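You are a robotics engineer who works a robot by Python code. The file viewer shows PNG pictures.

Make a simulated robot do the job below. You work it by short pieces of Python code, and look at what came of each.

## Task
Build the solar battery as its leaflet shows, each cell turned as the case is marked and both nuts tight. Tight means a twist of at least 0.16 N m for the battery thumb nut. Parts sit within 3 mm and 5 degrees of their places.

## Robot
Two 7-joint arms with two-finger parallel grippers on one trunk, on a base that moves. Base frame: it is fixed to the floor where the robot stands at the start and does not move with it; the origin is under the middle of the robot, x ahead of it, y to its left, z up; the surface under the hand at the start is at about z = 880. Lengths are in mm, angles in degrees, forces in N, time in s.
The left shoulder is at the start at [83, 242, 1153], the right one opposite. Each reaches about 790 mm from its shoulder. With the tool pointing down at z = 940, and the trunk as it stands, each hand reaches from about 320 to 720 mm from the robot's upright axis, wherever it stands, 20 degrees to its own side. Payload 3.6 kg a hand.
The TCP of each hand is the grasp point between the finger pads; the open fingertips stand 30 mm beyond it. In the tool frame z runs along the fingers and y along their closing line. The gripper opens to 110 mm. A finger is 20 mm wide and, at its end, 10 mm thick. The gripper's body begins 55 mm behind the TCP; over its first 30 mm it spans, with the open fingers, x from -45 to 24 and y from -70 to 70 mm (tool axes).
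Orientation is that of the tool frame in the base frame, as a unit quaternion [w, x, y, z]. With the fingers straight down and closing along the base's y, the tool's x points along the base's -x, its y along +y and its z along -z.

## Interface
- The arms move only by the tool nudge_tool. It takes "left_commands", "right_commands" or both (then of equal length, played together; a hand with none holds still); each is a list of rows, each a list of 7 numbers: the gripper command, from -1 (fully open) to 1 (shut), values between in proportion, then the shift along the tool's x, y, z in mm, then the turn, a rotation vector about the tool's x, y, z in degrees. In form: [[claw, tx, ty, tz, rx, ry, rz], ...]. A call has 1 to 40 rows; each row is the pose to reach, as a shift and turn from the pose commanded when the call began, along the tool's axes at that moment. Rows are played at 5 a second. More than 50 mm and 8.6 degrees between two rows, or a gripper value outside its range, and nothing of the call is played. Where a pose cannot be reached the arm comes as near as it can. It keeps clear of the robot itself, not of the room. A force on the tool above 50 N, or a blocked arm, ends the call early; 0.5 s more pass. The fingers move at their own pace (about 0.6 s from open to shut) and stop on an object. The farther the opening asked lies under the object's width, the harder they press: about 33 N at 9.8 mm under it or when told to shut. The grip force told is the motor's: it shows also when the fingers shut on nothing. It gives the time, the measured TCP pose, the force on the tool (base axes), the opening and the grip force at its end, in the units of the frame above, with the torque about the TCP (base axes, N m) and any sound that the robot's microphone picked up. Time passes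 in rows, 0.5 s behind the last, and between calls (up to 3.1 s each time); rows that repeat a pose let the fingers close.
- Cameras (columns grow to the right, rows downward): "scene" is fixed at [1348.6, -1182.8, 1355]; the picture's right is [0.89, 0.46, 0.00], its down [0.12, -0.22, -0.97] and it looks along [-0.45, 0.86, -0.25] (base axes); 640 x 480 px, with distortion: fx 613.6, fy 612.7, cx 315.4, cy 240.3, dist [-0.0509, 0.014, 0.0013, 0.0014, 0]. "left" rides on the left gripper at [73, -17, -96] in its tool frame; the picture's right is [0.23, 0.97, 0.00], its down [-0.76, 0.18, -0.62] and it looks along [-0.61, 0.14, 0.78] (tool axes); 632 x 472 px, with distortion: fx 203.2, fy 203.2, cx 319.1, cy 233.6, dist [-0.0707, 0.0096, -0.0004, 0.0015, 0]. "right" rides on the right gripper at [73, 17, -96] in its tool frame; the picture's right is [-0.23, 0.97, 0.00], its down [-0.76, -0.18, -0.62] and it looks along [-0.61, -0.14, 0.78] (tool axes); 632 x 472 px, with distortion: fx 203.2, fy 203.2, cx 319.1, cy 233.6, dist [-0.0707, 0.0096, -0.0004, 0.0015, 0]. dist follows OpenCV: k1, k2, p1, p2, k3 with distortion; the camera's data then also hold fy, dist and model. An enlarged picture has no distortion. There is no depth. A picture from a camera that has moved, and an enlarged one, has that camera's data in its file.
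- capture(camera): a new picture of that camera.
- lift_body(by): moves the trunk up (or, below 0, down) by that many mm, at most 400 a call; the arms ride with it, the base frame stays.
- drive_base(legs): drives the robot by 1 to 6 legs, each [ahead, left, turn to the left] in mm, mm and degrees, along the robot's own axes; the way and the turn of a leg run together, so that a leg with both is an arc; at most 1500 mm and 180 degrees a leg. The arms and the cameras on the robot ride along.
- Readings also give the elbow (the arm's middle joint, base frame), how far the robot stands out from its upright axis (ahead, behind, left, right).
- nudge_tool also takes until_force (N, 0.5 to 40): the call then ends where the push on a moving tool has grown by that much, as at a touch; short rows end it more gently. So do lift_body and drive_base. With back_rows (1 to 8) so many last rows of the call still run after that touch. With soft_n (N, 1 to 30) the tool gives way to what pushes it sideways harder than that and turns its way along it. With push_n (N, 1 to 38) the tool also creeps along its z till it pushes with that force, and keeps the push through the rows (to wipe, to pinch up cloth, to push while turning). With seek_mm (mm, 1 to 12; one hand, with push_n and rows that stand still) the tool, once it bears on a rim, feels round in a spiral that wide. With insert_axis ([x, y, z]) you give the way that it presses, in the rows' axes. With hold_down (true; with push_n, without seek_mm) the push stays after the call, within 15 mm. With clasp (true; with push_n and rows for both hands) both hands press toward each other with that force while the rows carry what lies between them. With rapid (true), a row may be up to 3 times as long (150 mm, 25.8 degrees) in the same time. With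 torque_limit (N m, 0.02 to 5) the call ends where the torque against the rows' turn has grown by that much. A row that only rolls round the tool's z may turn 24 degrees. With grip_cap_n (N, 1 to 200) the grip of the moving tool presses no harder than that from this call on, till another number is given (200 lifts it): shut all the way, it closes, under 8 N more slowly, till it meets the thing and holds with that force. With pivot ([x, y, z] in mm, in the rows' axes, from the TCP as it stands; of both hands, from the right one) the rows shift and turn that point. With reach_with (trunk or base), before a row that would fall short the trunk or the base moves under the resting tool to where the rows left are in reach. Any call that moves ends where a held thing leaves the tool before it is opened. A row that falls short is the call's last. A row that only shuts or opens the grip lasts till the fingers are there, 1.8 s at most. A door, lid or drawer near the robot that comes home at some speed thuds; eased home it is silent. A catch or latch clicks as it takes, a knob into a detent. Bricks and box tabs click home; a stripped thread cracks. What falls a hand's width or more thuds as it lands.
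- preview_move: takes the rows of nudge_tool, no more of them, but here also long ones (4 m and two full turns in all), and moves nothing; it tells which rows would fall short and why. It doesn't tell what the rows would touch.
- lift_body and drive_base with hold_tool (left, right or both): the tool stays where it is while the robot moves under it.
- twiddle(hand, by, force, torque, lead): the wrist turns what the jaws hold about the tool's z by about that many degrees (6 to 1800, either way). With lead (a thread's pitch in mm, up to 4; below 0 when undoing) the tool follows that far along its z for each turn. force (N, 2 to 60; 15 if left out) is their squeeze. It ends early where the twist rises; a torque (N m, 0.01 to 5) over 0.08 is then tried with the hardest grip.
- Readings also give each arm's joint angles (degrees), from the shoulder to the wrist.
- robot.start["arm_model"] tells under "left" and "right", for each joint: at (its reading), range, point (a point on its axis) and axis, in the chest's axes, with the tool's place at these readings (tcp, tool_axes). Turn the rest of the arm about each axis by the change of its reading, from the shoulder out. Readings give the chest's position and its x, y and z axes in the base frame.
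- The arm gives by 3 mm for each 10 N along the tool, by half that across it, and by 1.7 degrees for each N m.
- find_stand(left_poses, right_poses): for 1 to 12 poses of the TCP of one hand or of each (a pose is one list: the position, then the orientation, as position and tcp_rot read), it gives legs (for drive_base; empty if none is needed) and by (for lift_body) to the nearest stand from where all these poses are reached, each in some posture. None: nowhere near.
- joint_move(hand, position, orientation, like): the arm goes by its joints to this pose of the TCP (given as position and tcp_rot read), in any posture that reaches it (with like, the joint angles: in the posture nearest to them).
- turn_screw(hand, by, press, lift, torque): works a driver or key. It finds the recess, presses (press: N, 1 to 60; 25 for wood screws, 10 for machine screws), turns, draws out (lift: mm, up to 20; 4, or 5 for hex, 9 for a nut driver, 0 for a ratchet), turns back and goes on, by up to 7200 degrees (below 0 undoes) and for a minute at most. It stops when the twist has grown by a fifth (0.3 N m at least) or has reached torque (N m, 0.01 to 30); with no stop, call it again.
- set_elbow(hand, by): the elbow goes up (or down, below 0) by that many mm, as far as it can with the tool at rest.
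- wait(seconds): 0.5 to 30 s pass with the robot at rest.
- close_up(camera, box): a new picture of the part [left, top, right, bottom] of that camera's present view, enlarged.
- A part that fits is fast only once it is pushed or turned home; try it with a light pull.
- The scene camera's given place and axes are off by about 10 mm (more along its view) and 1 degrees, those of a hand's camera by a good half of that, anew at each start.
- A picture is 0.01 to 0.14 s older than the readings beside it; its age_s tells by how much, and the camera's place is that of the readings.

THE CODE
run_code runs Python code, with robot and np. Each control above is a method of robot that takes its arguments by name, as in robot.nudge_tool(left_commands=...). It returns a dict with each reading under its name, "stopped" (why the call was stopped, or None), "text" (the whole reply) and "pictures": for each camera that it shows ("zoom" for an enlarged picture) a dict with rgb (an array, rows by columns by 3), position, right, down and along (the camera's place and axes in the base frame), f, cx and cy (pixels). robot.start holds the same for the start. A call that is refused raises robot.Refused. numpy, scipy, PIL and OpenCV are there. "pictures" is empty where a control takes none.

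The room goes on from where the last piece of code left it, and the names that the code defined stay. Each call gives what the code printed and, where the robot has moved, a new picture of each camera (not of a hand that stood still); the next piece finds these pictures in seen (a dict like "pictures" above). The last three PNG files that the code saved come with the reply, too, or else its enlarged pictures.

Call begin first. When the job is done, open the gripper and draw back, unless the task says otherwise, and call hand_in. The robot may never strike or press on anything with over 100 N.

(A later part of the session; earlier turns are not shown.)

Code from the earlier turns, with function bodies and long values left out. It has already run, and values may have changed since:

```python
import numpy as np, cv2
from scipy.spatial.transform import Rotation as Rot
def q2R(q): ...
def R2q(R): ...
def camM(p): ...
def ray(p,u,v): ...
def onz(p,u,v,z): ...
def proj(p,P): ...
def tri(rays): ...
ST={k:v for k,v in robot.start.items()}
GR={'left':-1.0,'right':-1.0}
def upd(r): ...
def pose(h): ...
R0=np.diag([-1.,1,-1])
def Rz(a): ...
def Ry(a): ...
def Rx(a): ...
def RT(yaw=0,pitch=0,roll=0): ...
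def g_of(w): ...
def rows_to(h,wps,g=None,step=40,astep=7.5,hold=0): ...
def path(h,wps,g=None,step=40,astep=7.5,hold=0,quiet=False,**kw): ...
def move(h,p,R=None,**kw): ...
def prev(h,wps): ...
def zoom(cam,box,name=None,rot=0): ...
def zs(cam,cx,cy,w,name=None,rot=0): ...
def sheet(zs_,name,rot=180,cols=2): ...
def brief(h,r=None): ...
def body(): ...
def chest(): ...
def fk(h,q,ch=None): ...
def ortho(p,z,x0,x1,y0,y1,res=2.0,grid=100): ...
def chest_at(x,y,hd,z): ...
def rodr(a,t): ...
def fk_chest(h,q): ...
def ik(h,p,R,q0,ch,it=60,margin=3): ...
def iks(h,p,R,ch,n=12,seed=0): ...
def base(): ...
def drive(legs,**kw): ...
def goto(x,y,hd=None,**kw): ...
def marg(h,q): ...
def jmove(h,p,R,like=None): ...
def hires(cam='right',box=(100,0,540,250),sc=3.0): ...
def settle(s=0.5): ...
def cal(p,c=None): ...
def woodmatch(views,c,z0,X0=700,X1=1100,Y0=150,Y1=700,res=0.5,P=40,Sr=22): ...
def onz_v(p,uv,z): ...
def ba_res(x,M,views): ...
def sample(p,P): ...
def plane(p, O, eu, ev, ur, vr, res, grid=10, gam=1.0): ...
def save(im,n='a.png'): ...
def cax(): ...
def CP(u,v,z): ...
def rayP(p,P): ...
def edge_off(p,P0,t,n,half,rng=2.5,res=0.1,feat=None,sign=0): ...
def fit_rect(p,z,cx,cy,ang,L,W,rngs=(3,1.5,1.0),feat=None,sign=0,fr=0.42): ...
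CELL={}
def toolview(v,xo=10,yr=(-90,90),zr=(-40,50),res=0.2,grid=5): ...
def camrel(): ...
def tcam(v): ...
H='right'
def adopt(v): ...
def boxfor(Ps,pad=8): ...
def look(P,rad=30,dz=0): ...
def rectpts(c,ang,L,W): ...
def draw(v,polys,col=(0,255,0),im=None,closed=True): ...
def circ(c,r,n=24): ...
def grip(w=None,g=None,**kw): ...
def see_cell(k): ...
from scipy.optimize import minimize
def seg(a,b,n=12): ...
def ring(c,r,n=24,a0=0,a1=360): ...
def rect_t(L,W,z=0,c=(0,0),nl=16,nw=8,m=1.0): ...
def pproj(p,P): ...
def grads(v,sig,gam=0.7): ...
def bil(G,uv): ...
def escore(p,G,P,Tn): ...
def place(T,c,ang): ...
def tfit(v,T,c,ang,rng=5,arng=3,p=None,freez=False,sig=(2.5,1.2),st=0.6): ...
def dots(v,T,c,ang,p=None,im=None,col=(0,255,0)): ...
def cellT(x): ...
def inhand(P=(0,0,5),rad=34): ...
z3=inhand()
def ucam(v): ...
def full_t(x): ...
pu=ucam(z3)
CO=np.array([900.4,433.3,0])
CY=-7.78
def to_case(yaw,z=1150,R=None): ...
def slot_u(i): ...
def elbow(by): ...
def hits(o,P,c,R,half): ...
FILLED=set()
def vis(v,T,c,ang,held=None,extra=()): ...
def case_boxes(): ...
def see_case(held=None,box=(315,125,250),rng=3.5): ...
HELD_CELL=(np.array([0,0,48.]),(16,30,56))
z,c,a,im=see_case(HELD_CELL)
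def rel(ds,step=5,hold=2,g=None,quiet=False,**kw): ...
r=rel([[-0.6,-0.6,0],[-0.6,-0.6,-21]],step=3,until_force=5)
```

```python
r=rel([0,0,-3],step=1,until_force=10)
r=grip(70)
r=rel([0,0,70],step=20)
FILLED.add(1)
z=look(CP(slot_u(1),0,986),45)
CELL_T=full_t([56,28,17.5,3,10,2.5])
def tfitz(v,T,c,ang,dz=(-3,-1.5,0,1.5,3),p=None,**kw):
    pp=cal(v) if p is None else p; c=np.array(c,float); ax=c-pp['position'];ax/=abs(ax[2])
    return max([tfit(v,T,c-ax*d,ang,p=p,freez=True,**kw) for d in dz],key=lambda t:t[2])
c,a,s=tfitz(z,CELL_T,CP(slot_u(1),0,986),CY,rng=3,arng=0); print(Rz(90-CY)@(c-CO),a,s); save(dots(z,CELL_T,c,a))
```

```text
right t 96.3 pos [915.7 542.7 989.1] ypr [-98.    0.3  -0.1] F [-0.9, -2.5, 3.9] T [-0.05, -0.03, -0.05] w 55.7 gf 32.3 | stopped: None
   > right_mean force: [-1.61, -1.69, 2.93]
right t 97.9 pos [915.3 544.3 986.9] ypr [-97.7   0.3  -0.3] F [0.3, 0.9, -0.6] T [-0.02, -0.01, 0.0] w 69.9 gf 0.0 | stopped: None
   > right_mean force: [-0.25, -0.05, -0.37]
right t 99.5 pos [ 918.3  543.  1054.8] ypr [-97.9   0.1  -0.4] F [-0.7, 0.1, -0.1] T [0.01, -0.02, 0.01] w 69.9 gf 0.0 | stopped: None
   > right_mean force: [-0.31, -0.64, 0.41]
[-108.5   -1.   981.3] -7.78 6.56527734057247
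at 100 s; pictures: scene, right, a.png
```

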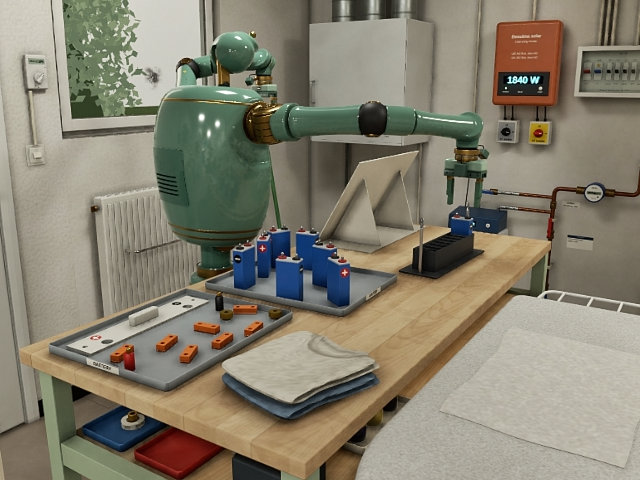

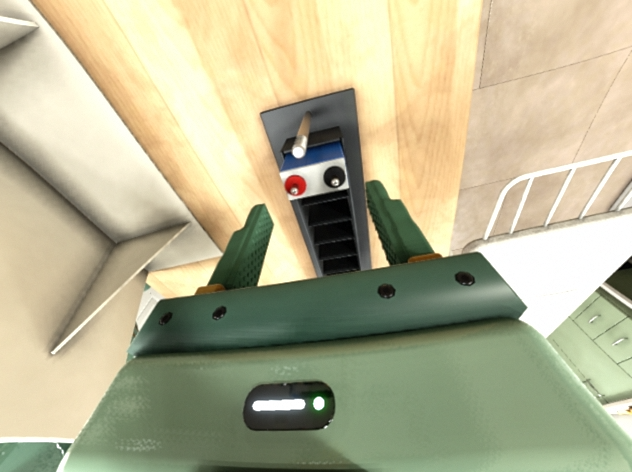

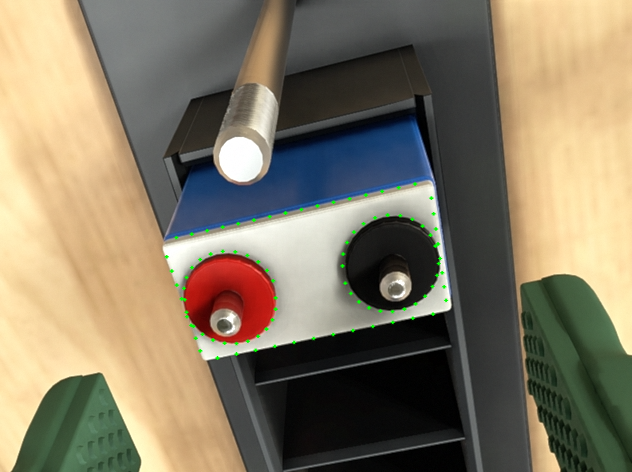

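```python
def shapefit(v,p,c,a,z_,mk,x0,sig=1.2):
    f=lambda x:-escore(p,grads(v,sig),*place(mk(x[3:]),[x[0],x[1],z_],x[2]))
    x0=np.r_[c[0],c[1],a,x0]; n=len(x0)
    for _ in range(2): s=minimize(f,x0,method='Nelder-Mead',options=dict(initial_simplex=np.vstack([x0,x0+0.3*np.eye(n)]),maxiter=6000)); x0=s.x
    return s.x,-s.fun
pv=cal(z); Q=np.array([onz(pv,u,v,985.5) for u,v in [(163,243),(434,182),(453,311),(203,361)]]); print([Rz(90-CY)@(q-CO) for q in Q])
print([Rz(90-CY)@(onz(pv,u,v,999.5)-CO) for u,v in [(225,325),(396,290)]])
print([Rz(90-CY)@(onz(pv,u,v,941)-CO) for u,v in [(257,384),(450,347),(286,470),(463,438)]])
xs,s=shapefit(z,pv,Q.mean(0),CY,985.5,full_t,[56,28,17.2,3,9.8,2.5]); print(np.round(xs,2).tolist(),s,Rz(90-CY)@(np.r_[xs[:2],0]-CO))
xs2,s=shapefit(z3,pu,[0.3,-0.5],90,-2.7,full_t,[56,28,17.5,3,10,2.5]); print(np.round(xs2,2).tolist(),s)
save(np.hstack([dots(z,full_t(xs[3:]),[xs[0],xs[1],985.5],xs[2]),dots(z3,full_t(xs2[3:]),[xs2[0],xs2[1],-2.7],xs2[2],p=pu)]))
```

```text
[array([-124.2,  -27.6,  985.5]), array([-124.3,   27.8,  985.5]), array([-96.3,  27.9, 985.5]), array([-96.5, -28. , 985.5])]
[array([-110.5,  -17.4,  999.5]), array([-110.4,   16.9,  999.5])]
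[array([-62.9, -27.5, 941. ]), array([-62.5,  28.4, 941. ]), array([-31., -27., 941.]), array([-30.8,  28.3, 941. ])]
[915.06, 542.56, -7.68, 55.82, 27.22, 17.26, 2.95, 9.42, 3.31] 7.653922243911183 [-110.2   -0.3    0. ]
[0.68, -0.69, 90.04, 56.41, 26.79, 17.61, 2.64, 9.73, 4.36] 6.335465909176052
at 100 s; pictures: a.png
```

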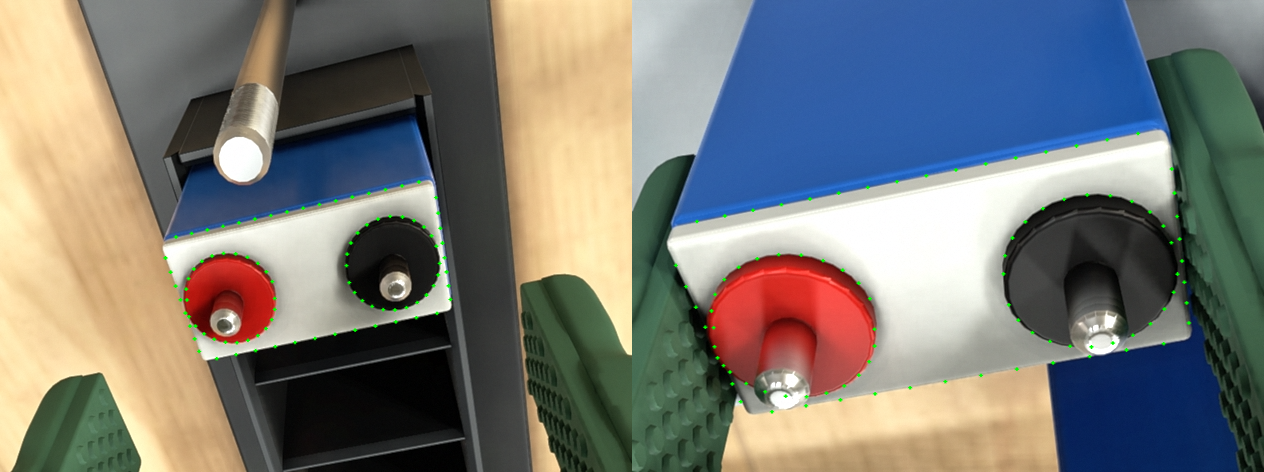

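```python
CELL_T=full_t([55.8,27.4,17.3,3,9.5,3.3]); ZC=979.0
def wrap(a,lo=-280): return (a-lo)%360+lo
def posture():
    q=ST['right_joint angles']
    if q[4]<-145 or q[5]>145: elbow(45)
def to_tray(P,yaw,st=(40,-100,70),z=1130):
    p,R=pose(H); path(H,[([p[0],p[1],max(z,p[2])],R),([860,450,z],R)],quiet=True)
    goto(*st); p,R=pose(H)
    y0=np.degrees(np.arctan2(-R[1,0],-R[0,0])); y0=wrap(y0); n=int(abs(yaw-y0)//80)+1
    wps=[(p+(np.array([P[0],P[1],z])-p)*(i+1)/n,RT(y0+(yaw-y0)*(i+1)/n)) for i in range(n)]
    path(H,wps); posture(); print(ST['right_joint angles'],ST['right_elbow'])
def see_cell(k,yaw,rng=5):
    c,a=CELL[k]; c=np.array([c[0],c[1],ZC]); z=look(c,38); c,a2,s=tfit(z,CELL_T,c,yaw+90,rng=rng,arng=3); 
    p,R=pose(H); CELL[k]=(c,a+(a2-a+90)%180-90)
    # which terminal is red
    cols=[sample(cal(z),(c+Rz(a2)@[sg*17.3-sg*6.5,0,3])[None,None])[0,0].astype(int) for sg in(1,-1)]
    red=+1 if cols[0][0]-cols[0][2]>cols[1][0]-cols[1][2] else -1
    print('cell',k,c,'yaw',round(a2-90,1),'score',round(s,2),'in tool',R.T@(c-p),'red on tool y side',red,cols)
    return c,a2-90,red,dots(z,CELL_T,c,a2)
def over_cell(k,plus,w=70):
    c,a=CELL[k]; yaw=wrap(a+90 if plus else a-90)
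    to_tray(c,yaw); move(H,[c[0],c[1],1040],RT(yaw),g=g_of(w),step=30,hold=1)
    c,yaw,red,im=see_cell(k,yaw); assert red==(-1 if plus else 1)
    return c,yaw,im
c,yaw,im=over_cell('C',True); save(im)
```

```text
base [  39.7 -101.9   70.3] stopped None
right t 105.4 pos [ 688.7  -53.1 1129.7] ypr [-82.9   0.1   0.1] F [0.0, -0.2, 0.3] T [-0.02, 0.0, 0.0] w 69.9 gf 0.0 | stopped: None
elbow [549.9, -300.1, 1264.3] [97.0, 107.7, -81.0, 104.0, -132.1, 125.5, -74.6]
[97.0, 107.7, -81.0, 104.0, -132.1, 125.5, -74.6] [549.9, -300.1, 1264.3]
right t 108.0 pos [ 687.4  -55.1 1039.8] ypr [-82.9   0.    0.2] F [0.8, -0.3, 0.1] T [-0.01, -0.02, 0.01] w 69.9 gf 0.1 | stopped: None
cell C [687.  -56.9 979. ] yaw -82.7 score 7.38 in tool [-0.   0.9 60. ] red on tool y side -1 [array([52, 51, 49]), array([245,  64,  56])]
at 108 s; pictures: scene, right, left, a.png
```

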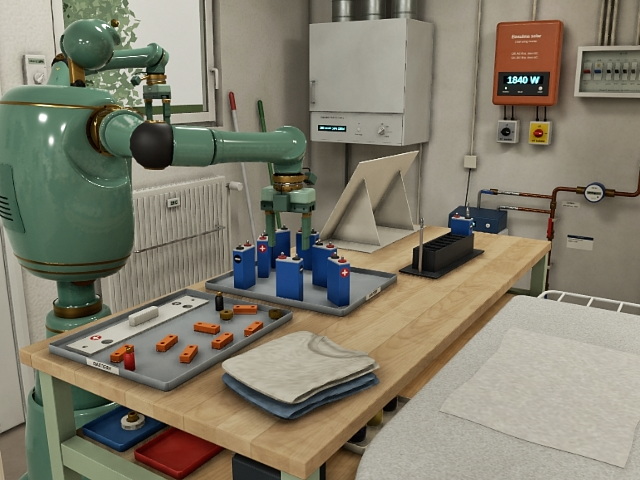

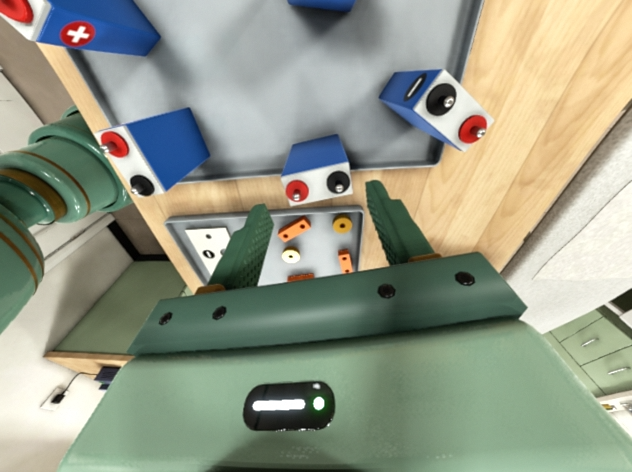

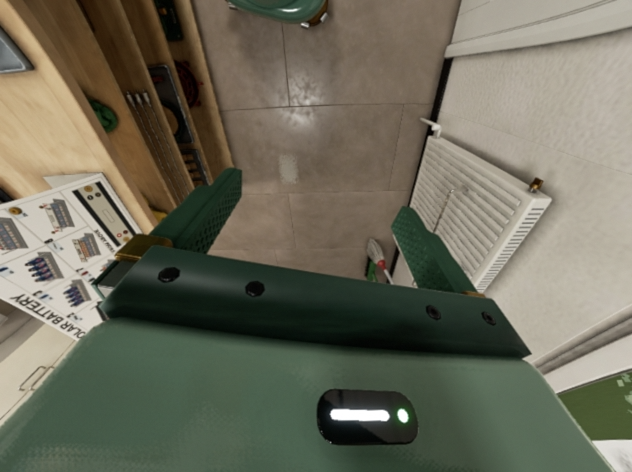

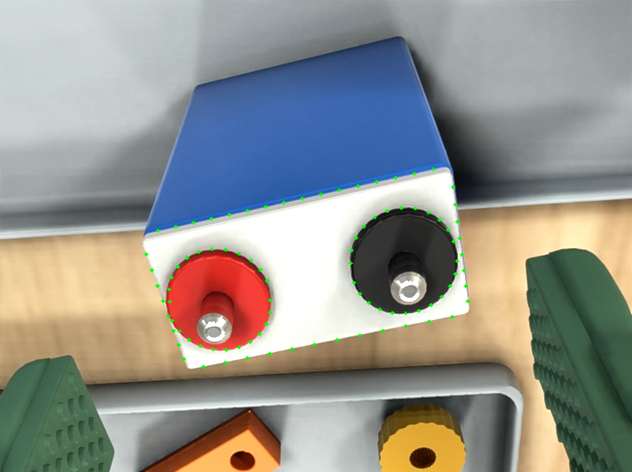

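```python
def grab_cell(c,yaw):
    r=move(H,[c[0],c[1],982],RT(yaw),step=12,until_force=6,hold=1); assert not r['stopped']
    zt=ST['right_position'][2]
    grip(g=1,grip_cap_n=8); grip(g=1,grip_cap_n=200)
    assert 54<ST['right_gripper_width']<57
    z=inhand(); zt=(zt+pose(H)[0][2])/2; pu=ucam(z)
    c1,a1,s1=tfit(z,CELL_T,[0,0,ZC-zt],90,rng=4,arng=0,p=pu); c2,a2,s2=tfit(z,CELL_T,c1,90,rng=1,arng=0,p=pu,freez=True)
    print('in hand',c1,round(s1,2),c2,round(s2,2)); off=(c1+c2)/2
    rel([0,0,135],step=30,hold=1)
    return off,dots(z,CELL_T,c2,90,p=pu)
def over_slot(i,off,z=1053,tol=0.8):
    # off: cell's top centre in the upright tool frame (x away from the camera = +U)
    tgt=np.array([slot_u(i)-off[0],0,z])
    move(H,CO+Rz(CY-90)@[tgt[0],0,1150],RT(CY-90)); posture()
    move(H,CO+Rz(CY-90)@tgt,RT(CY-90),step=25,hold=1)
    for it in range(3):
        zv,c,a,im=see_case(HELD_CELL); e=Rz(-a)@(pose(H)[0]-c)-tgt
        if np.abs(e[:2]).max()<tol: break
        if it<2: move(H,c+Rz(a)@tgt,RT(a),hold=1)
    return e,im
off,im0=grab_cell(c,yaw)
to_case(CY-90)
e,im=over_slot(3,off); save(np.hstack([im0,im])); print(e)
```

```text
right t 111.0 pos [688.7 -56.6 981.9] ypr [-82.8   0.2  -0.4] F [0.3, -0.2, 0.1] T [0.0, 0.0, -0.01] w 69.9 gf 0.1 | stopped: None
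right t 112.8 pos [688.6 -57.  981.4] ypr [-82.6   0.2  -0.2] F [-1.1, -0.9, 0.3] T [0.0, -0.06, -0.01] w 56.1 gf 9.6 | stopped: None
   > right_mean force: [-0.13, -0.04, 0.19]
right t 113.3 pos [688.6 -56.1 981.4] ypr [-82.5  -0.   -0.3] F [-0.4, -0.3, 0.3] T [-0.07, -0.03, 0.0] w 55.7 gf 32.1 | stopped: None
   > right_mean force: [-0.23, -0.42, 0.06]
in hand [ 0.6 -0.7 -2.6] 5.22 [-0.6 -0.4 -0.8] 5.91
right t 114.8 pos [ 689.7  -57.2 1117.9] ypr [-82.5  -0.1  -0.4] F [0.2, -0.3, -3.2] T [-0.01, 0.01, -0.02] w 55.7 gf 32.7 | stopped: None
right t 116.6 pos [ 762.3  -58.4 1149.2] ypr [-97.9   0.1   0.1] F [0.4, 0.0, -3.4] T [0.0, -0.01, -0.03] w 55.7 gf 32.6 | stopped: None
base [155.5 354.8  70.5] stopped None
[86.5, 100.4, -67.6, 82.9, -138.0, 130.9, -76.5] [683.1, 193.5, 1273.4]
right t 123.2 pos [ 907.3  479.3 1151.4] ypr [-97.9   0.1   0.2] F [0.0, -0.5, -3.8] T [-0.03, 0.0, -0.02] w 55.7 gf 32.3 | stopped: None
elbow [705.2, 274.7, 1299.3] [148.0, 80.7, -138.2, 64.1, -125.9, 120.0, -72.3]
right t 126.7 pos [ 906.   484.6 1053.9] ypr [-97.7  -0.    0. ] F [0.1, 0.2, -3.6] T [0.05, 0.0, 0.0] w 55.7 gf 32.1 | stopped: None
case seen at [899.8 431. ] yaw -7.65 n 104 score 5.4 | TCP in case frame [-52.74, -1.39, 1052.53] ypr [0.01, -0.01, -0.13]
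right t 127.3 pos [ 908.   478.2 1052.6] ypr [-97.7   0.   -0.2] F [-0.6, 0.4, -3.0] T [0.0, 0.02, -0.03] w 55.7 gf 32.2 | stopped: None
case seen at [899.2 432.9] yaw -7.73 n 100 score 5.6 | TCP in case frame [-44.99, 0.31, 1053.17] ypr [0.02, 0.08, -0.19]
right t 128.1 pos [ 907.3  480.7 1052.2] ypr [-97.7  -0.3   0.2] F [0.2, -0.2, -3.2] T [0.01, -0.02, 0.0] w 55.7 gf 32.8 | stopped: None
case seen at [899.4 430.4] yaw -7.73 n 113 score 5.19 | TCP in case frame [-50.67, -0.07, 1052.35] ypr [0.06, -0.16, 0.15]
[-2.6 -0.1 -0.7]
at 128 s; pictures: scene, right, left, a.png
```

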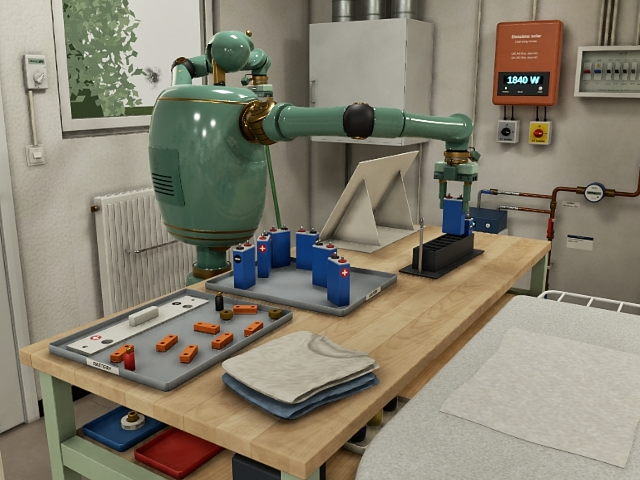

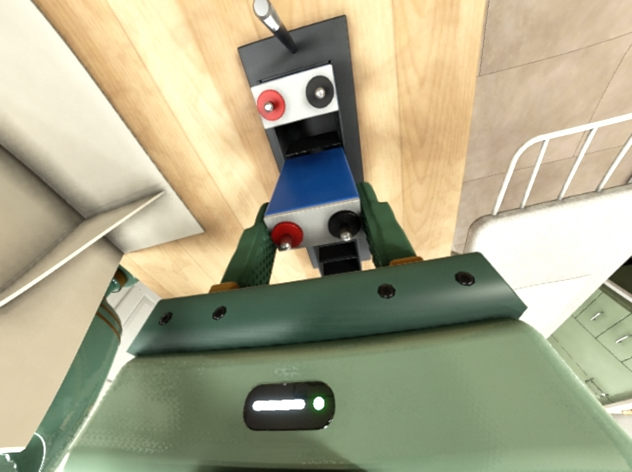

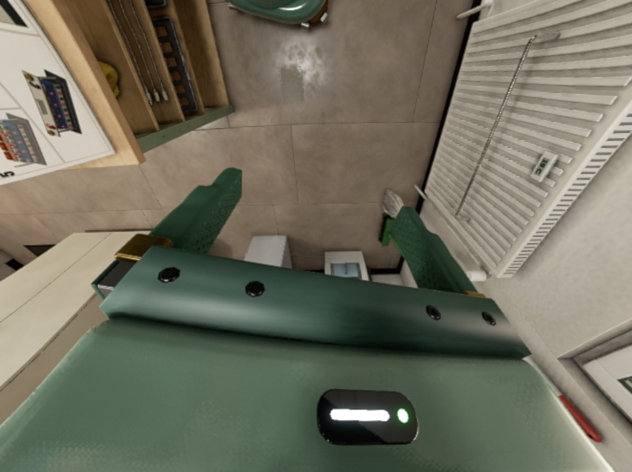

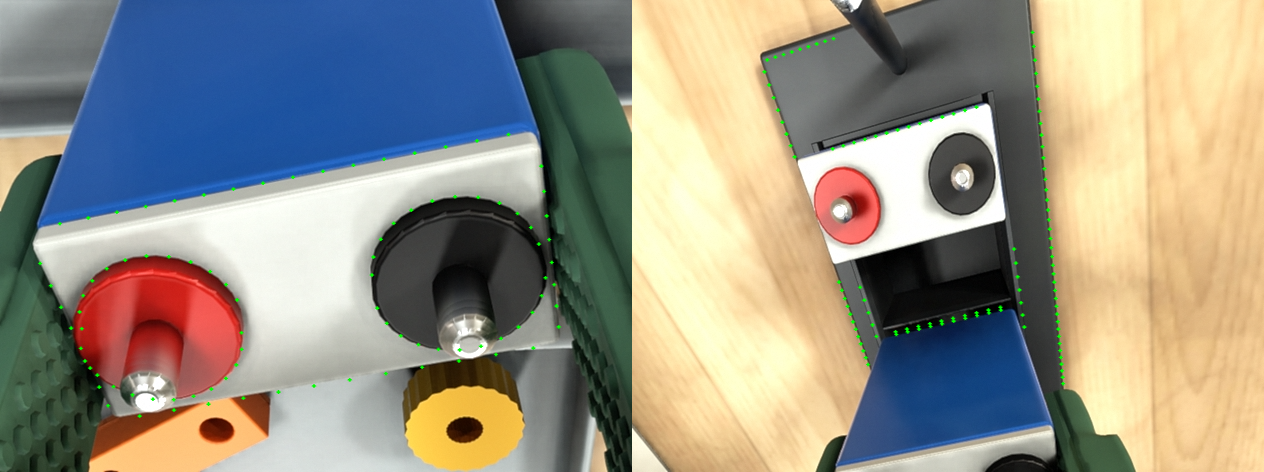

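```python
def case_T(camside=-1):
    T=[rect_t(330,110,886,nl=60,nw=50),seg([-129,32.3,941],[129,32.3,941],30),seg([-129,-32.3,941],[129,-32.3,941],30)]
    if 1 not in FILLED: T.append(seg([-130.3,-28,941],[-130.3,28,941],14))
    for j,u in enumerate(range(-96,97,32)):
        if (j+1) not in FILLED and (j+2) not in FILLED: T+=[seg([u+s,-26,941],[u+s,26,941],10) for s in(-.6,.6)]
    return np.vstack(T)
def cells_T(v,c,ang):
    o=Rz(-ang)@(cal(v)['position']-c); T=[]
    for i in FILLED:
        u=slot_u(i)
        for s in(1,-1): T.append(ring([u,s*17.3,985.5+1.8],9.5,16))
        for s in(1,-1):
            near=s*(o[0]-u)>14; T.append(seg([u+s*13.7,-26,985.5-(3.3 if near else 0)],[u+s*13.7,26,985.5-(3.3 if near else 0)],10))
    return np.vstack(T) if T else np.zeros((0,6))
def see_case(held=None,box=(315,105,280),rng=3.5,extraT=None,usecells=True):
    z=zs(H,*box); adopt(z)
    T=vis(z,case_T(),CO,CY-90,held,case_boxes())
    if FILLED and usecells: T=np.vstack([T,vis(z,cells_T(z,CO,CY-90),CO,CY-90,held,case_boxes()[-2:])])
    c,a,s=tfit(z,T,CO,CY-90,rng=rng,arng=0,st=0.5,sig=(1.6,1.0))
    pv=cal(z); G=grads(z,1.0); p,R=pose(H); piv=np.array([p[0],p[1],0])
    def un(x): return piv+Rz(x[2])@(c-piv)+[x[0],x[1],0],a+x[2]
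    s=minimize(lambda x:-escore(pv,G,*place(T,*un(x))),np.zeros(3),method='Nelder-Mead',options=dict(initial_simplex=np.vstack([np.zeros(3),0.3*np.eye(3)]),xatol=0.02,fatol=1e-4))
    c,a=un(s.x); rel_=Rz(-a)@(p-c); e=Rot.from_matrix(R@R0.T).as_euler('ZYX',degrees=True)
    print('case seen at',c[:2],'yaw',round(a+90,2),'n',len(T),'score',round(-s.fun,2),'| TCP in case frame',np.round(rel_,2).tolist(),'ypr',np.round([e[0]-a,-e[1],e[2]],2).tolist())
    return z,c,a,dots(z,T,c,a)
zv,c,a,im=see_case(HELD_CELL); save(im)
```

```text
case seen at [899.8 433.2] yaw -7.64 n 164 score 6.16 | TCP in case frame [-47.82, 0.0, 1052.35] ypr [-0.03, -0.16, 0.15]
at 128 s; pictures: a.png
```

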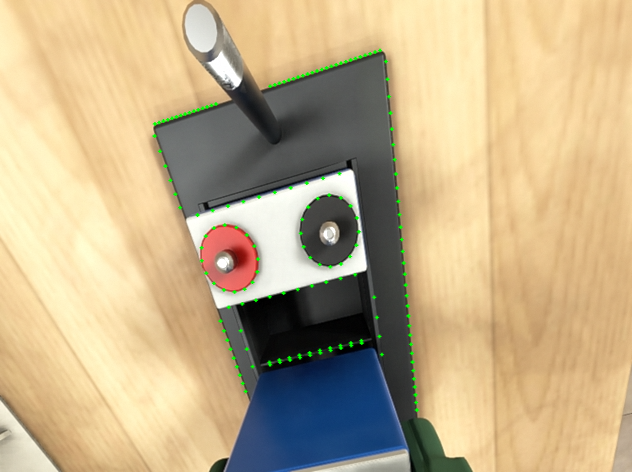

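```python
def meanF(r): return np.array(r.get('right_mean force',r['right_wrist_force']),float)
def sink_cell(i):
    z0=pose(H)[0][2]; d=np.zeros(2)
    for k,zt in enumerate((1030,1005,981)):
        z0=ST['right_position'][2]
        r=rel([[d[0],d[1],0],[d[0],d[1],zt-z0]],step=4,hold=3,until_force=6)
        if r['stopped']: break
        F=meanF(r)[:2]; d=np.where(np.abs(F)>0.7,0.4*F+0.3*np.sign(F),0).clip(-2,2)
    zt=ST['right_position'][2]
    if not(r['stopped'] and 985<zt<992.5): print('NOT SEATED',zt); return False
    r=rel([0,0,-2.5],step=1,until_force=10); grip(68); rel([0,0,62],step=20,hold=0); FILLED.add(i); return True
ok=sink_cell(3)
```

```text
right t 130.3 pos [ 905.7  479.2 1029.3] ypr [-97.7   0.1   0.1] F [-0.3, -3.3, -3.6] T [-0.23, -0.02, 0.02] w 55.7 gf 32.1 | stopped: None
   > right_mean force: [-0.48, -2.11, -3.38]
right t 132.7 pos [ 905.9  480.  1006.6] ypr [-97.7  -0.1   0.2] F [-0.8, 0.5, -3.0] T [-0.05, 0.02, -0.06] w 55.7 gf 32.3 | stopped: None
   > right_mean force: [-0.25, -1.06, -3.49]
right t 134.9 pos [906.9 480.4 987.6] ypr [-97.7  -0.3   0.4] F [1.5, 0.5, -4.2] T [0.01, -0.08, -0.01] w 55.7 gf 32.1 | stopped: stopped in row 9 (right hand): the force on the tool changed by as much as was asked; the commanded pose now lies on the row's line, as far along as the tool got
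   > stopped in row 9 (right hand): the force on the tool changed by as much as was asked; the commanded pose now lies on the row's line, as far along as the tool got
right t 136.1 pos [907.1 480.6 987.4] ypr [-97.7  -0.3   0.2] F [2.8, 0.1, 3.6] T [-0.06, 0.03, -0.05] w 55.7 gf 32.6 | stopped: None
   > right_mean force: [2.47, -0.38, 3.37]
right t 137.5 pos [906.6 480.8 988.1] ypr [-97.7  -0.2   0.2] F [-0.2, 0.3, 0.3] T [0.03, -0.01, 0.01] w 67.5 gf 0.0 | stopped: None
   > right_mean force: [0.06, -0.23, -0.63]
right t 138.8 pos [ 905.6  477.2 1047.1] ypr [-97.7  -0.2   0.2] F [-0.9, -0.5, -0.7] T [-0.03, 0.0, 0.01] w 67.5 gf 0.0 | stopped: None
at 139 s; pictures: scene, right
```

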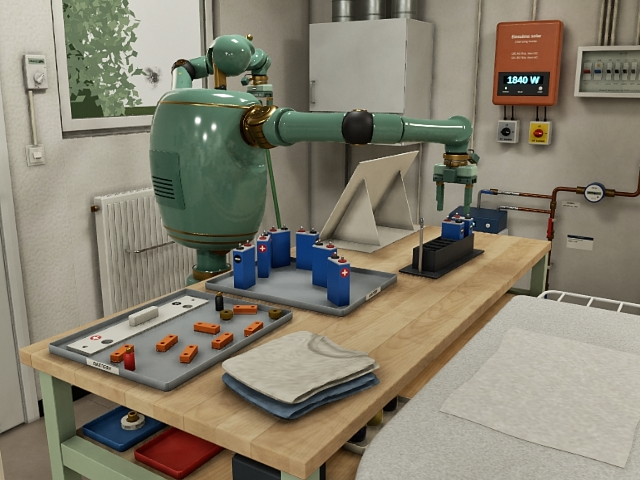

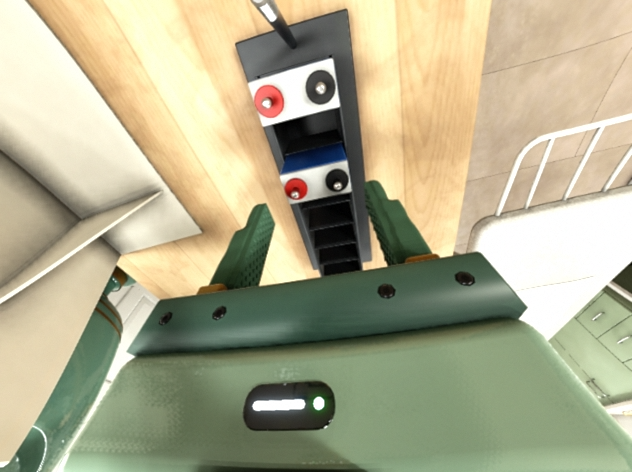

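```python
def over_cell(k,plus,w=70,st=(40,-100,70)):
    c,a=CELL[k]; yaw=wrap(a+90 if plus else a-90)
    to_tray(c,yaw,st); move(H,[c[0],c[1],1040],RT(yaw),g=g_of(w),step=30,hold=2)
    c,yaw,red,im=see_cell(k,yaw); assert red==(-1 if plus else 1)
    return c,yaw,im
c,yaw,im=over_cell('D',True,st=(-20,-180,70)); save(im)
```

```text
base [ -19.7 -180.7   71.2] stopped None
right t 146.4 pos [ 540.2  -20.3 1131.6] ypr [-177.9    0.     0.2] F [-0.9, 0.1, -0.1] T [-0.04, 0.02, -0.01] w 67.5 gf 0.1 | stopped: None
[142.0, 94.2, -119.7, 115.2, -136.3, 135.5, 40.7] [525.1, -295.7, 1237.7]
right t 147.9 pos [ 539.   -19.4 1037.4] ypr [-177.8   -0.2   -0.2] F [0.0, -0.2, 0.3] T [0.0, 0.02, -0.01] w 70.0 gf 0.0 | stopped: None
   > right_mean force: [0.01, -0.01, -0.66]
cell D [538.5 -18.9 979. ] yaw -177.9 score 6.42 in tool [ 0.8 -0.6 59.4] red on tool y side -1 [array([35, 35, 32]), array([172,  45,  37])]
at 148 s; pictures: scene, right, left, a.png
```

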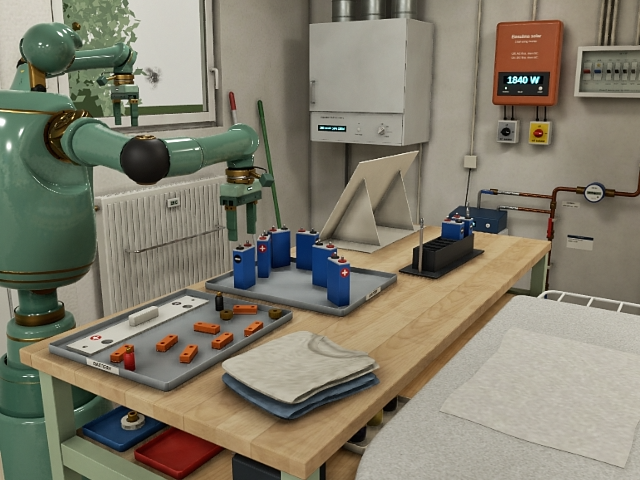

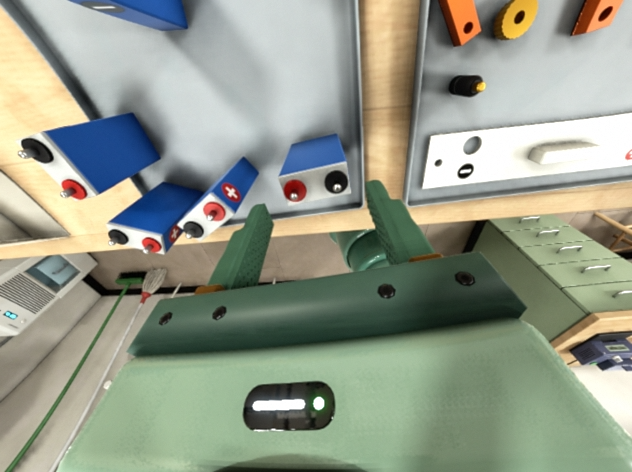

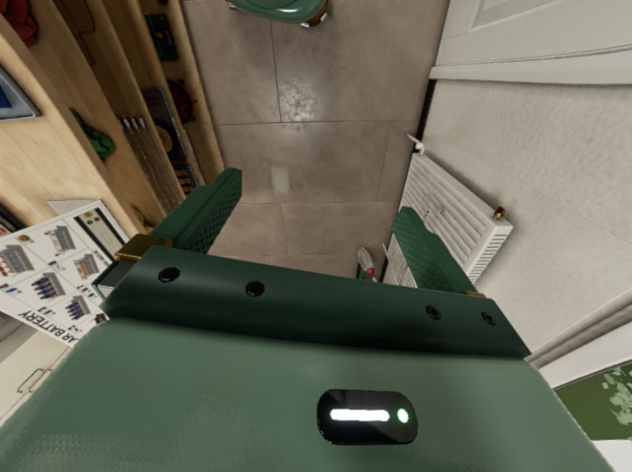

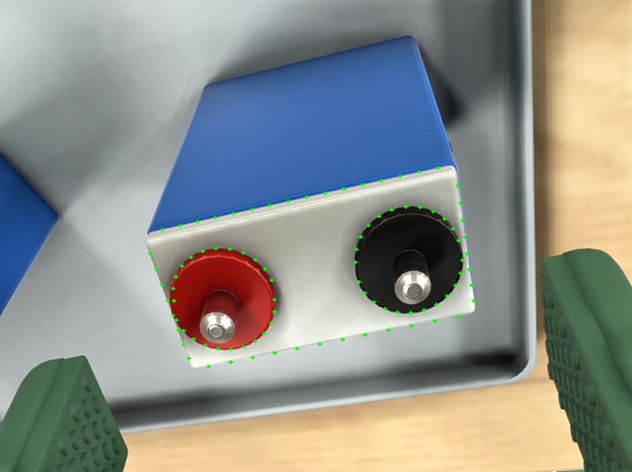

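```python
def over_slot(i,off,z=1053,tol=0.8,bias=0.7):
    tgt=np.array([slot_u(i)-off[0]+bias,0,z])
    move(H,CO+Rz(CY-90)@[tgt[0],0,1150],RT(CY-90),quiet=True); posture()
    for zz in ([1112,z] if (i-1 in FILLED or i+1 in FILLED) else [z]):
        tgt[2]=zz
        r=move(H,(CO+Rz(CY-90)@tgt) if zz==1112 or len(FILLED)<4 else c+Rz(a)@tgt,RT(CY-90),step=12,hold=2,until_force=5); assert not r['stopped']
        for it in range(3):
            zv,c,a,im=see_case(HELD_CELL); e=Rz(-a)@(pose(H)[0]-c)-tgt
            if np.abs(e[:2]).max()<(tol if zz==z else 1.5): break
            if it<2: move(H,c+Rz(a)@tgt,RT(a),hold=2,quiet=True)
    return e,im
off,im0=grab_cell(c,yaw)
to_case(CY-90)
e,im=over_slot(5,off); save(np.hstack([im0,im])); print(e,ST['right_joint angles'])
```

```text
right t 150.5 pos [538.9 -17.6 982.5] ypr [-177.8   -0.2   -0.1] F [0.4, -0.2, 0.3] T [0.03, 0.06, 0.0] w 70.0 gf 0.1 | stopped: None
right t 152.3 pos [539.6 -17.8 983. ] ypr [-177.8    0.2   -0. ] F [-0.2, -0.2, -0.3] T [-0.01, -0.01, 0.01] w 55.9 gf 9.8 | stopped: None
   > right_mean force: [-0.12, -0.39, 0.24]
right t 152.9 pos [541.1 -16.  982.6] ypr [-177.8    0.3    0.1] F [-0.7, 0.0, -0.7] T [0.0, -0.03, -0.01] w 56.0 gf 33.3 | stopped: None
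   > right_mean force: [-0.32, -0.25, 0.07]
in hand [ 1.2 -0.4 -2.9] 4.88 [ 0.1 -0.5 -1.3] 5.74
right t 154.5 pos [ 541.   -15.9 1119.4] ypr [-177.8    0.3    0.1] F [-0.3, -0.8, -3.7] T [0.04, -0.01, -0.01] w 56.0 gf 32.6 | stopped: None
right t 157.3 pos [ 701.4 -142.6 1149.8] ypr [-97.7  -0.4   0.4] F [-0.2, -0.6, -2.8] T [-0.02, 0.01, 0.05] w 56.0 gf 32.7 | stopped: None
base [158.7 363.7  70. ] stopped None
[96.4, 102.4, -73.7, 83.9, -142.9, 135.5, -80.6] [683.4, 187.4, 1255.5]
elbow [692.2, 216.8, 1296.1] [45.8, 100.0, -33.9, 75.5, -126.2, 122.0, -74.8]
right t 172.2 pos [ 896.   417.9 1052.5] ypr [-98.1   0.4   0.1] F [-0.3, 0.0, -2.7] T [-0.03, -0.01, 0.01] w 56.0 gf 32.8 | stopped: None
   > right_mean force: [0.33, -0.06, -3.21]
case seen at [900.2 432.6] yaw -7.69 n 143 score 5.59 | TCP in case frame [17.08, -2.0, 1051.57] ypr [-0.4, 0.33, 0.16]
case seen at [900.1 432.6] yaw -7.76 n 148 score 5.7 | TCP in case frame [15.82, -0.04, 1054.75] ypr [0.12, -0.31, 0.2]
[-0.3 -0.   1.7] [49.6, 100.0, -54.7, 79.2, -110.6, 97.3, -61.4]
at 173 s; pictures: scene, right, left, a.png
```

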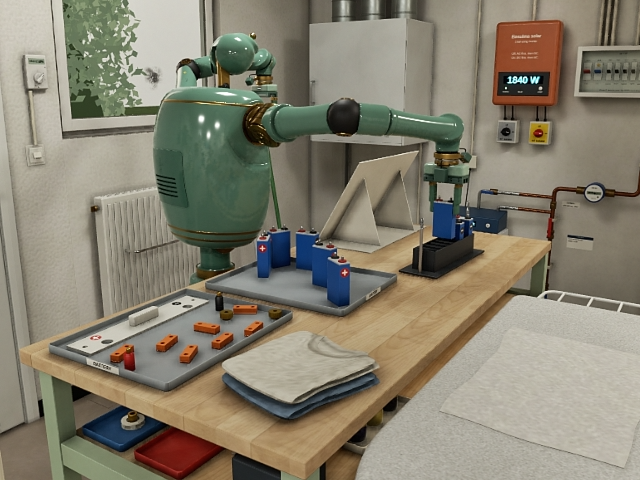

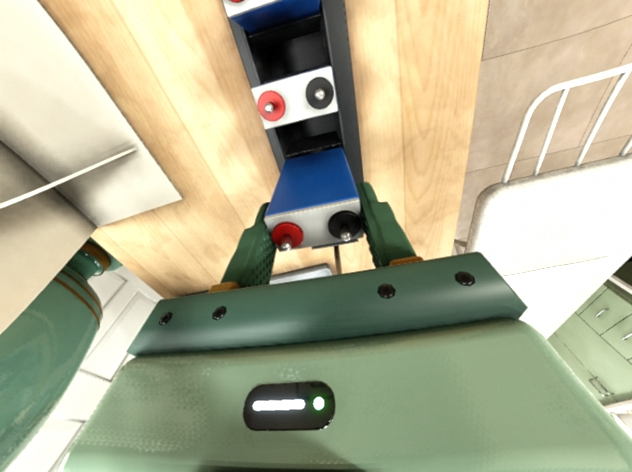

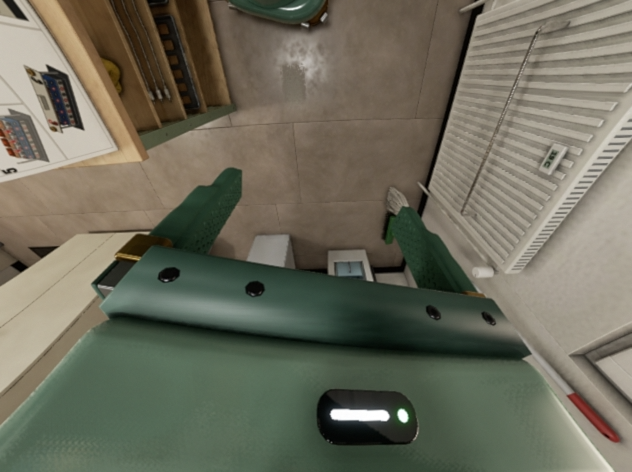

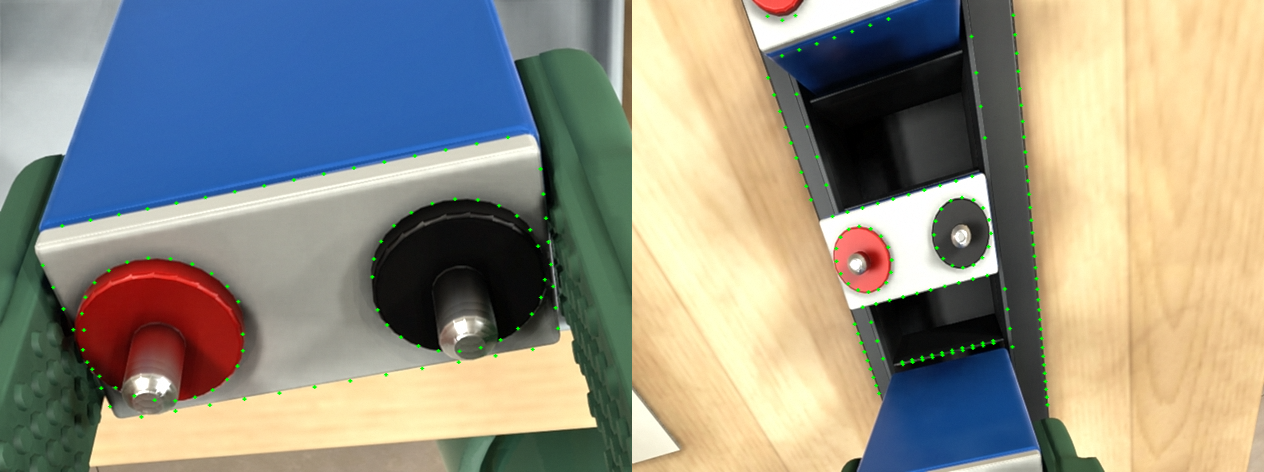

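```python
ok=sink_cell(5)
if ok:
    c,yaw,im=over_cell('E',True,w=65,st=(40,-60,70)); save(im)
```

```text
right t 175.3 pos [ 897.6  416.1 1030.1] ypr [-97.9   0.2   0.2] F [-0.9, -2.3, -2.4] T [-0.26, 0.02, -0.08] w 56.0 gf 32.4 | stopped: None
   > right_mean force: [-0.45, -2.36, -2.79]
right t 177.7 pos [ 899.3  416.7 1004. ] ypr [-97.7  -0.1   0.1] F [-1.4, -1.0, -2.8] T [-0.12, 0.06, -0.06] w 56.0 gf 32.2 | stopped: None
   > right_mean force: [-0.89, -1.26, -2.72]
right t 179.8 pos [899.6 414.3 986.5] ypr [-97.7  -0.1   0.1] F [0.1, -1.8, -2.0] T [-0.11, 0.09, -0.02] w 56.0 gf 32.6 | stopped: stopped in row 8 (right hand): the force on the tool changed by as much as was asked; the commanded pose now lies on the row's line, as far along as the tool got
   > stopped in row 8 (right hand): the force on the tool changed by as much as was asked; the commanded pose now lies on the row's line, as far along as the tool got
right t 180.9 pos [899.7 414.2 986.4] ypr [-97.7  -0.2  -0.1] F [-0.3, -1.1, 2.5] T [-0.11, 0.15, -0.02] w 56.0 gf 33.1 | stopped: None
   > right_mean force: [0.52, -0.67, 3.19]
right t 182.4 pos [899.4 414.5 986.6] ypr [-97.7  -0.2  -0. ] F [-1.0, 0.0, -0.4] T [0.0, 0.03, -0.01] w 67.9 gf 0.1 | stopped: None
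   > right_mean force: [-0.37, -0.01, -0.71]
right t 183.6 pos [ 899.4  416.6 1046.5] ypr [-97.7  -0.2   0.1] F [0.5, 0.4, 0.3] T [0.0, 0.01, -0.03] w 67.9 gf 0.1 | stopped: None
base [ 39.7 -54.8  69.6] stopped None
right t 190.6 pos [ 598.2  190.3 1129.5] ypr [-89.5   0.1   0.1] F [0.4, 0.4, 0.5] T [0.05, 0.01, -0.01] w 67.9 gf 0.1 | stopped: None
elbow [596.1, -90.8, 1257.9] [96.8, 75.2, -78.6, 101.1, -133.2, 128.2, -40.6]
[96.8, 75.2, -78.6, 101.1, -133.2, 128.2, -40.6] [596.1, -90.8, 1257.9]
right t 193.1 pos [ 598.4  189.5 1040.9] ypr [-89.5  -0.2  -0.2] F [0.6, -1.0, -0.1] T [0.01, -0.01, 0.02] w 64.7 gf 0.2 | stopped: None
   > right_mean force: [-0.26, 0.39, -0.85]
cell E [599.  186.4 979. ] yaw -89.8 score 6.9 in tool [-1.6  2.3 61.8] red on tool y side -1 [array([50, 50, 49]), array([241,  58,  51])]
at 193 s; pictures: scene, right, left, a.png
```

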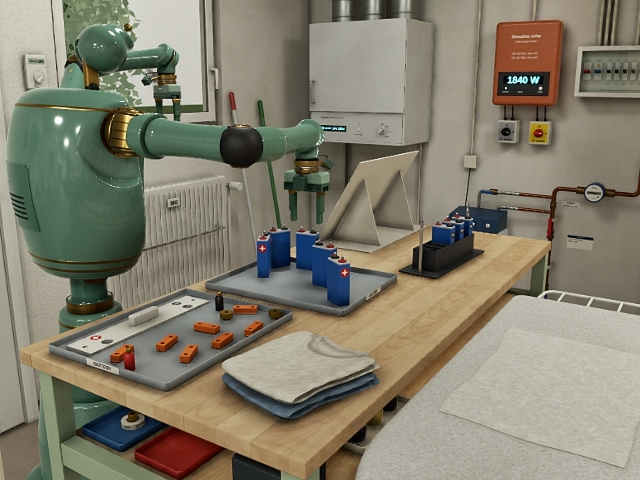

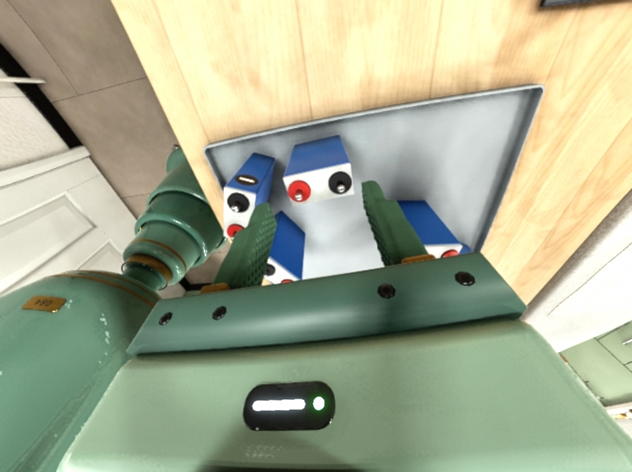

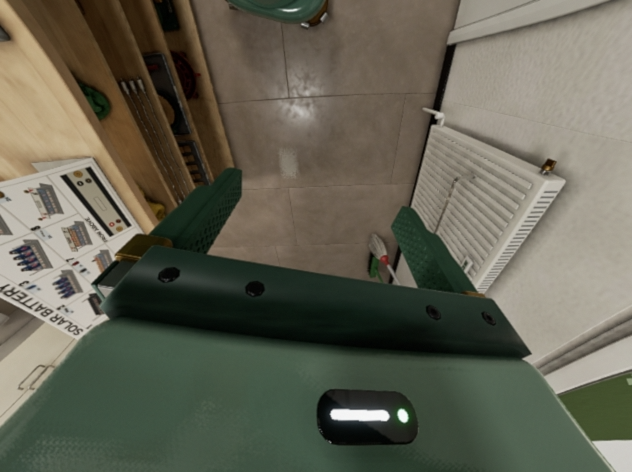

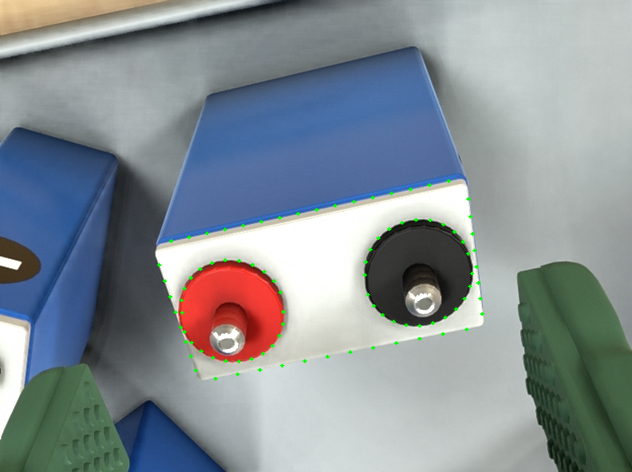

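```python
ZC=981.2; CELL_T=full_t([55.2,27.1,17.15,3,9.4,3.2])
c,yaw,red,im=see_cell('E',yaw)
move(H,[c[0],c[1],1030],RT(yaw),hold=2)
c,yaw,red,im=see_cell('E',yaw)
off,im0=grab_cell(c,yaw)
to_case(CY-90)
e,im=over_slot(7,off); save(np.hstack([im0,im])); print(e,ST['right_joint angles'])
```

```text
cell E [599.1 187.4 981.2] yaw -89.8 score 6.87 in tool [-0.5  2.5 59.6] red on tool y side -1 [array([49, 49, 47]), array([237,  57,  50])]
right t 193.8 pos [ 600.1  190.6 1030.5] ypr [-89.5  -0.2  -0.2] F [-0.3, 0.3, 0.0] T [0.02, 0.0, -0.01] w 64.7 gf 0.1 | stopped: None
   > right_mean force: [0.19, 0.52, -0.27]
cell E [598.1 188.  981.2] yaw -89.7 score 6.67 in tool [-1.  -0.1 48.7] red on tool y side -1 [array([47, 47, 45]), array([236,  57,  50])]
right t 196.8 pos [600.1 189.1 982.2] ypr [-90.    0.2   0. ] F [1.0, -0.2, -0.3] T [-0.01, -0.02, 0.0] w 64.7 gf 0.0 | stopped: None
right t 197.7 pos [599.6 189.2 982.3] ypr [-90.    0.2   0.3] F [1.2, -0.1, -0.2] T [0.02, -0.01, 0.01] w 55.9 gf 9.8 | stopped: None
   > right_mean force: [-0.15, -0.1, 0.01]
right t 198.2 pos [599.8 189.4 982.3] ypr [-89.8   0.2   0.1] F [-0.1, -0.4, -0.8] T [-0.01, -0.03, -0.03] w 55.9 gf 33.0 | stopped: None
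   > right_mean force: [0.12, -0.35, 0.24]
in hand [ 0.2 -0.2 -0.7] 5.45 [-0.1 -0.2 -0.1] 5.57
right t 199.8 pos [ 599.2  189.7 1117.8] ypr [-90.    0.3   0.2] F [0.1, 0.2, -3.3] T [0.02, 0.0, -0.01] w 55.9 gf 32.7 | stopped: None
right t 201.8 pos [ 761.9  -16.1 1148.8] ypr [-97.5  -0.2  -0.2] F [-0.3, -0.1, -2.6] T [0.0, -0.02, 0.04] w 55.9 gf 32.7 | stopped: None
base [154.2 355.9  69. ] stopped None
[94.9, 98.7, -71.5, 81.9, -144.1, 137.2, -81.8] [685.4, 192.1, 1256.2]
right t 211.7 pos [ 889.2  351.7 1052. ] ypr [-97.5   0.2  -0.1] F [-0.4, 0.2, -3.0] T [-0.02, -0.01, 0.0] w 55.9 gf 32.5 | stopped: None
   > right_mean force: [0.25, -0.04, -3.18]
case seen at [898.4 433.1] yaw -7.76 n 146 score 6.14 | TCP in case frame [83.24, -0.21, 1051.5] ypr [0.2, 0.27, 0.11]
case seen at [899.2 433.2] yaw -7.69 n 146 score 6.27 | TCP in case frame [81.59, 0.24, 1053.45] ypr [-0.14, -0.17, 0.1]
case seen at [900.3 433.8] yaw -7.71 n 147 score 6.14 | TCP in case frame [80.42, 0.15, 1052.7] ypr [-0.15, -0.13, 0.11]
[-0.2  0.2 -0.3] [97.4, 104.5, -91.3, 82.4, -125.7, 109.6, -70.5]
at 213 s; pictures: scene, right, left, a.png
```

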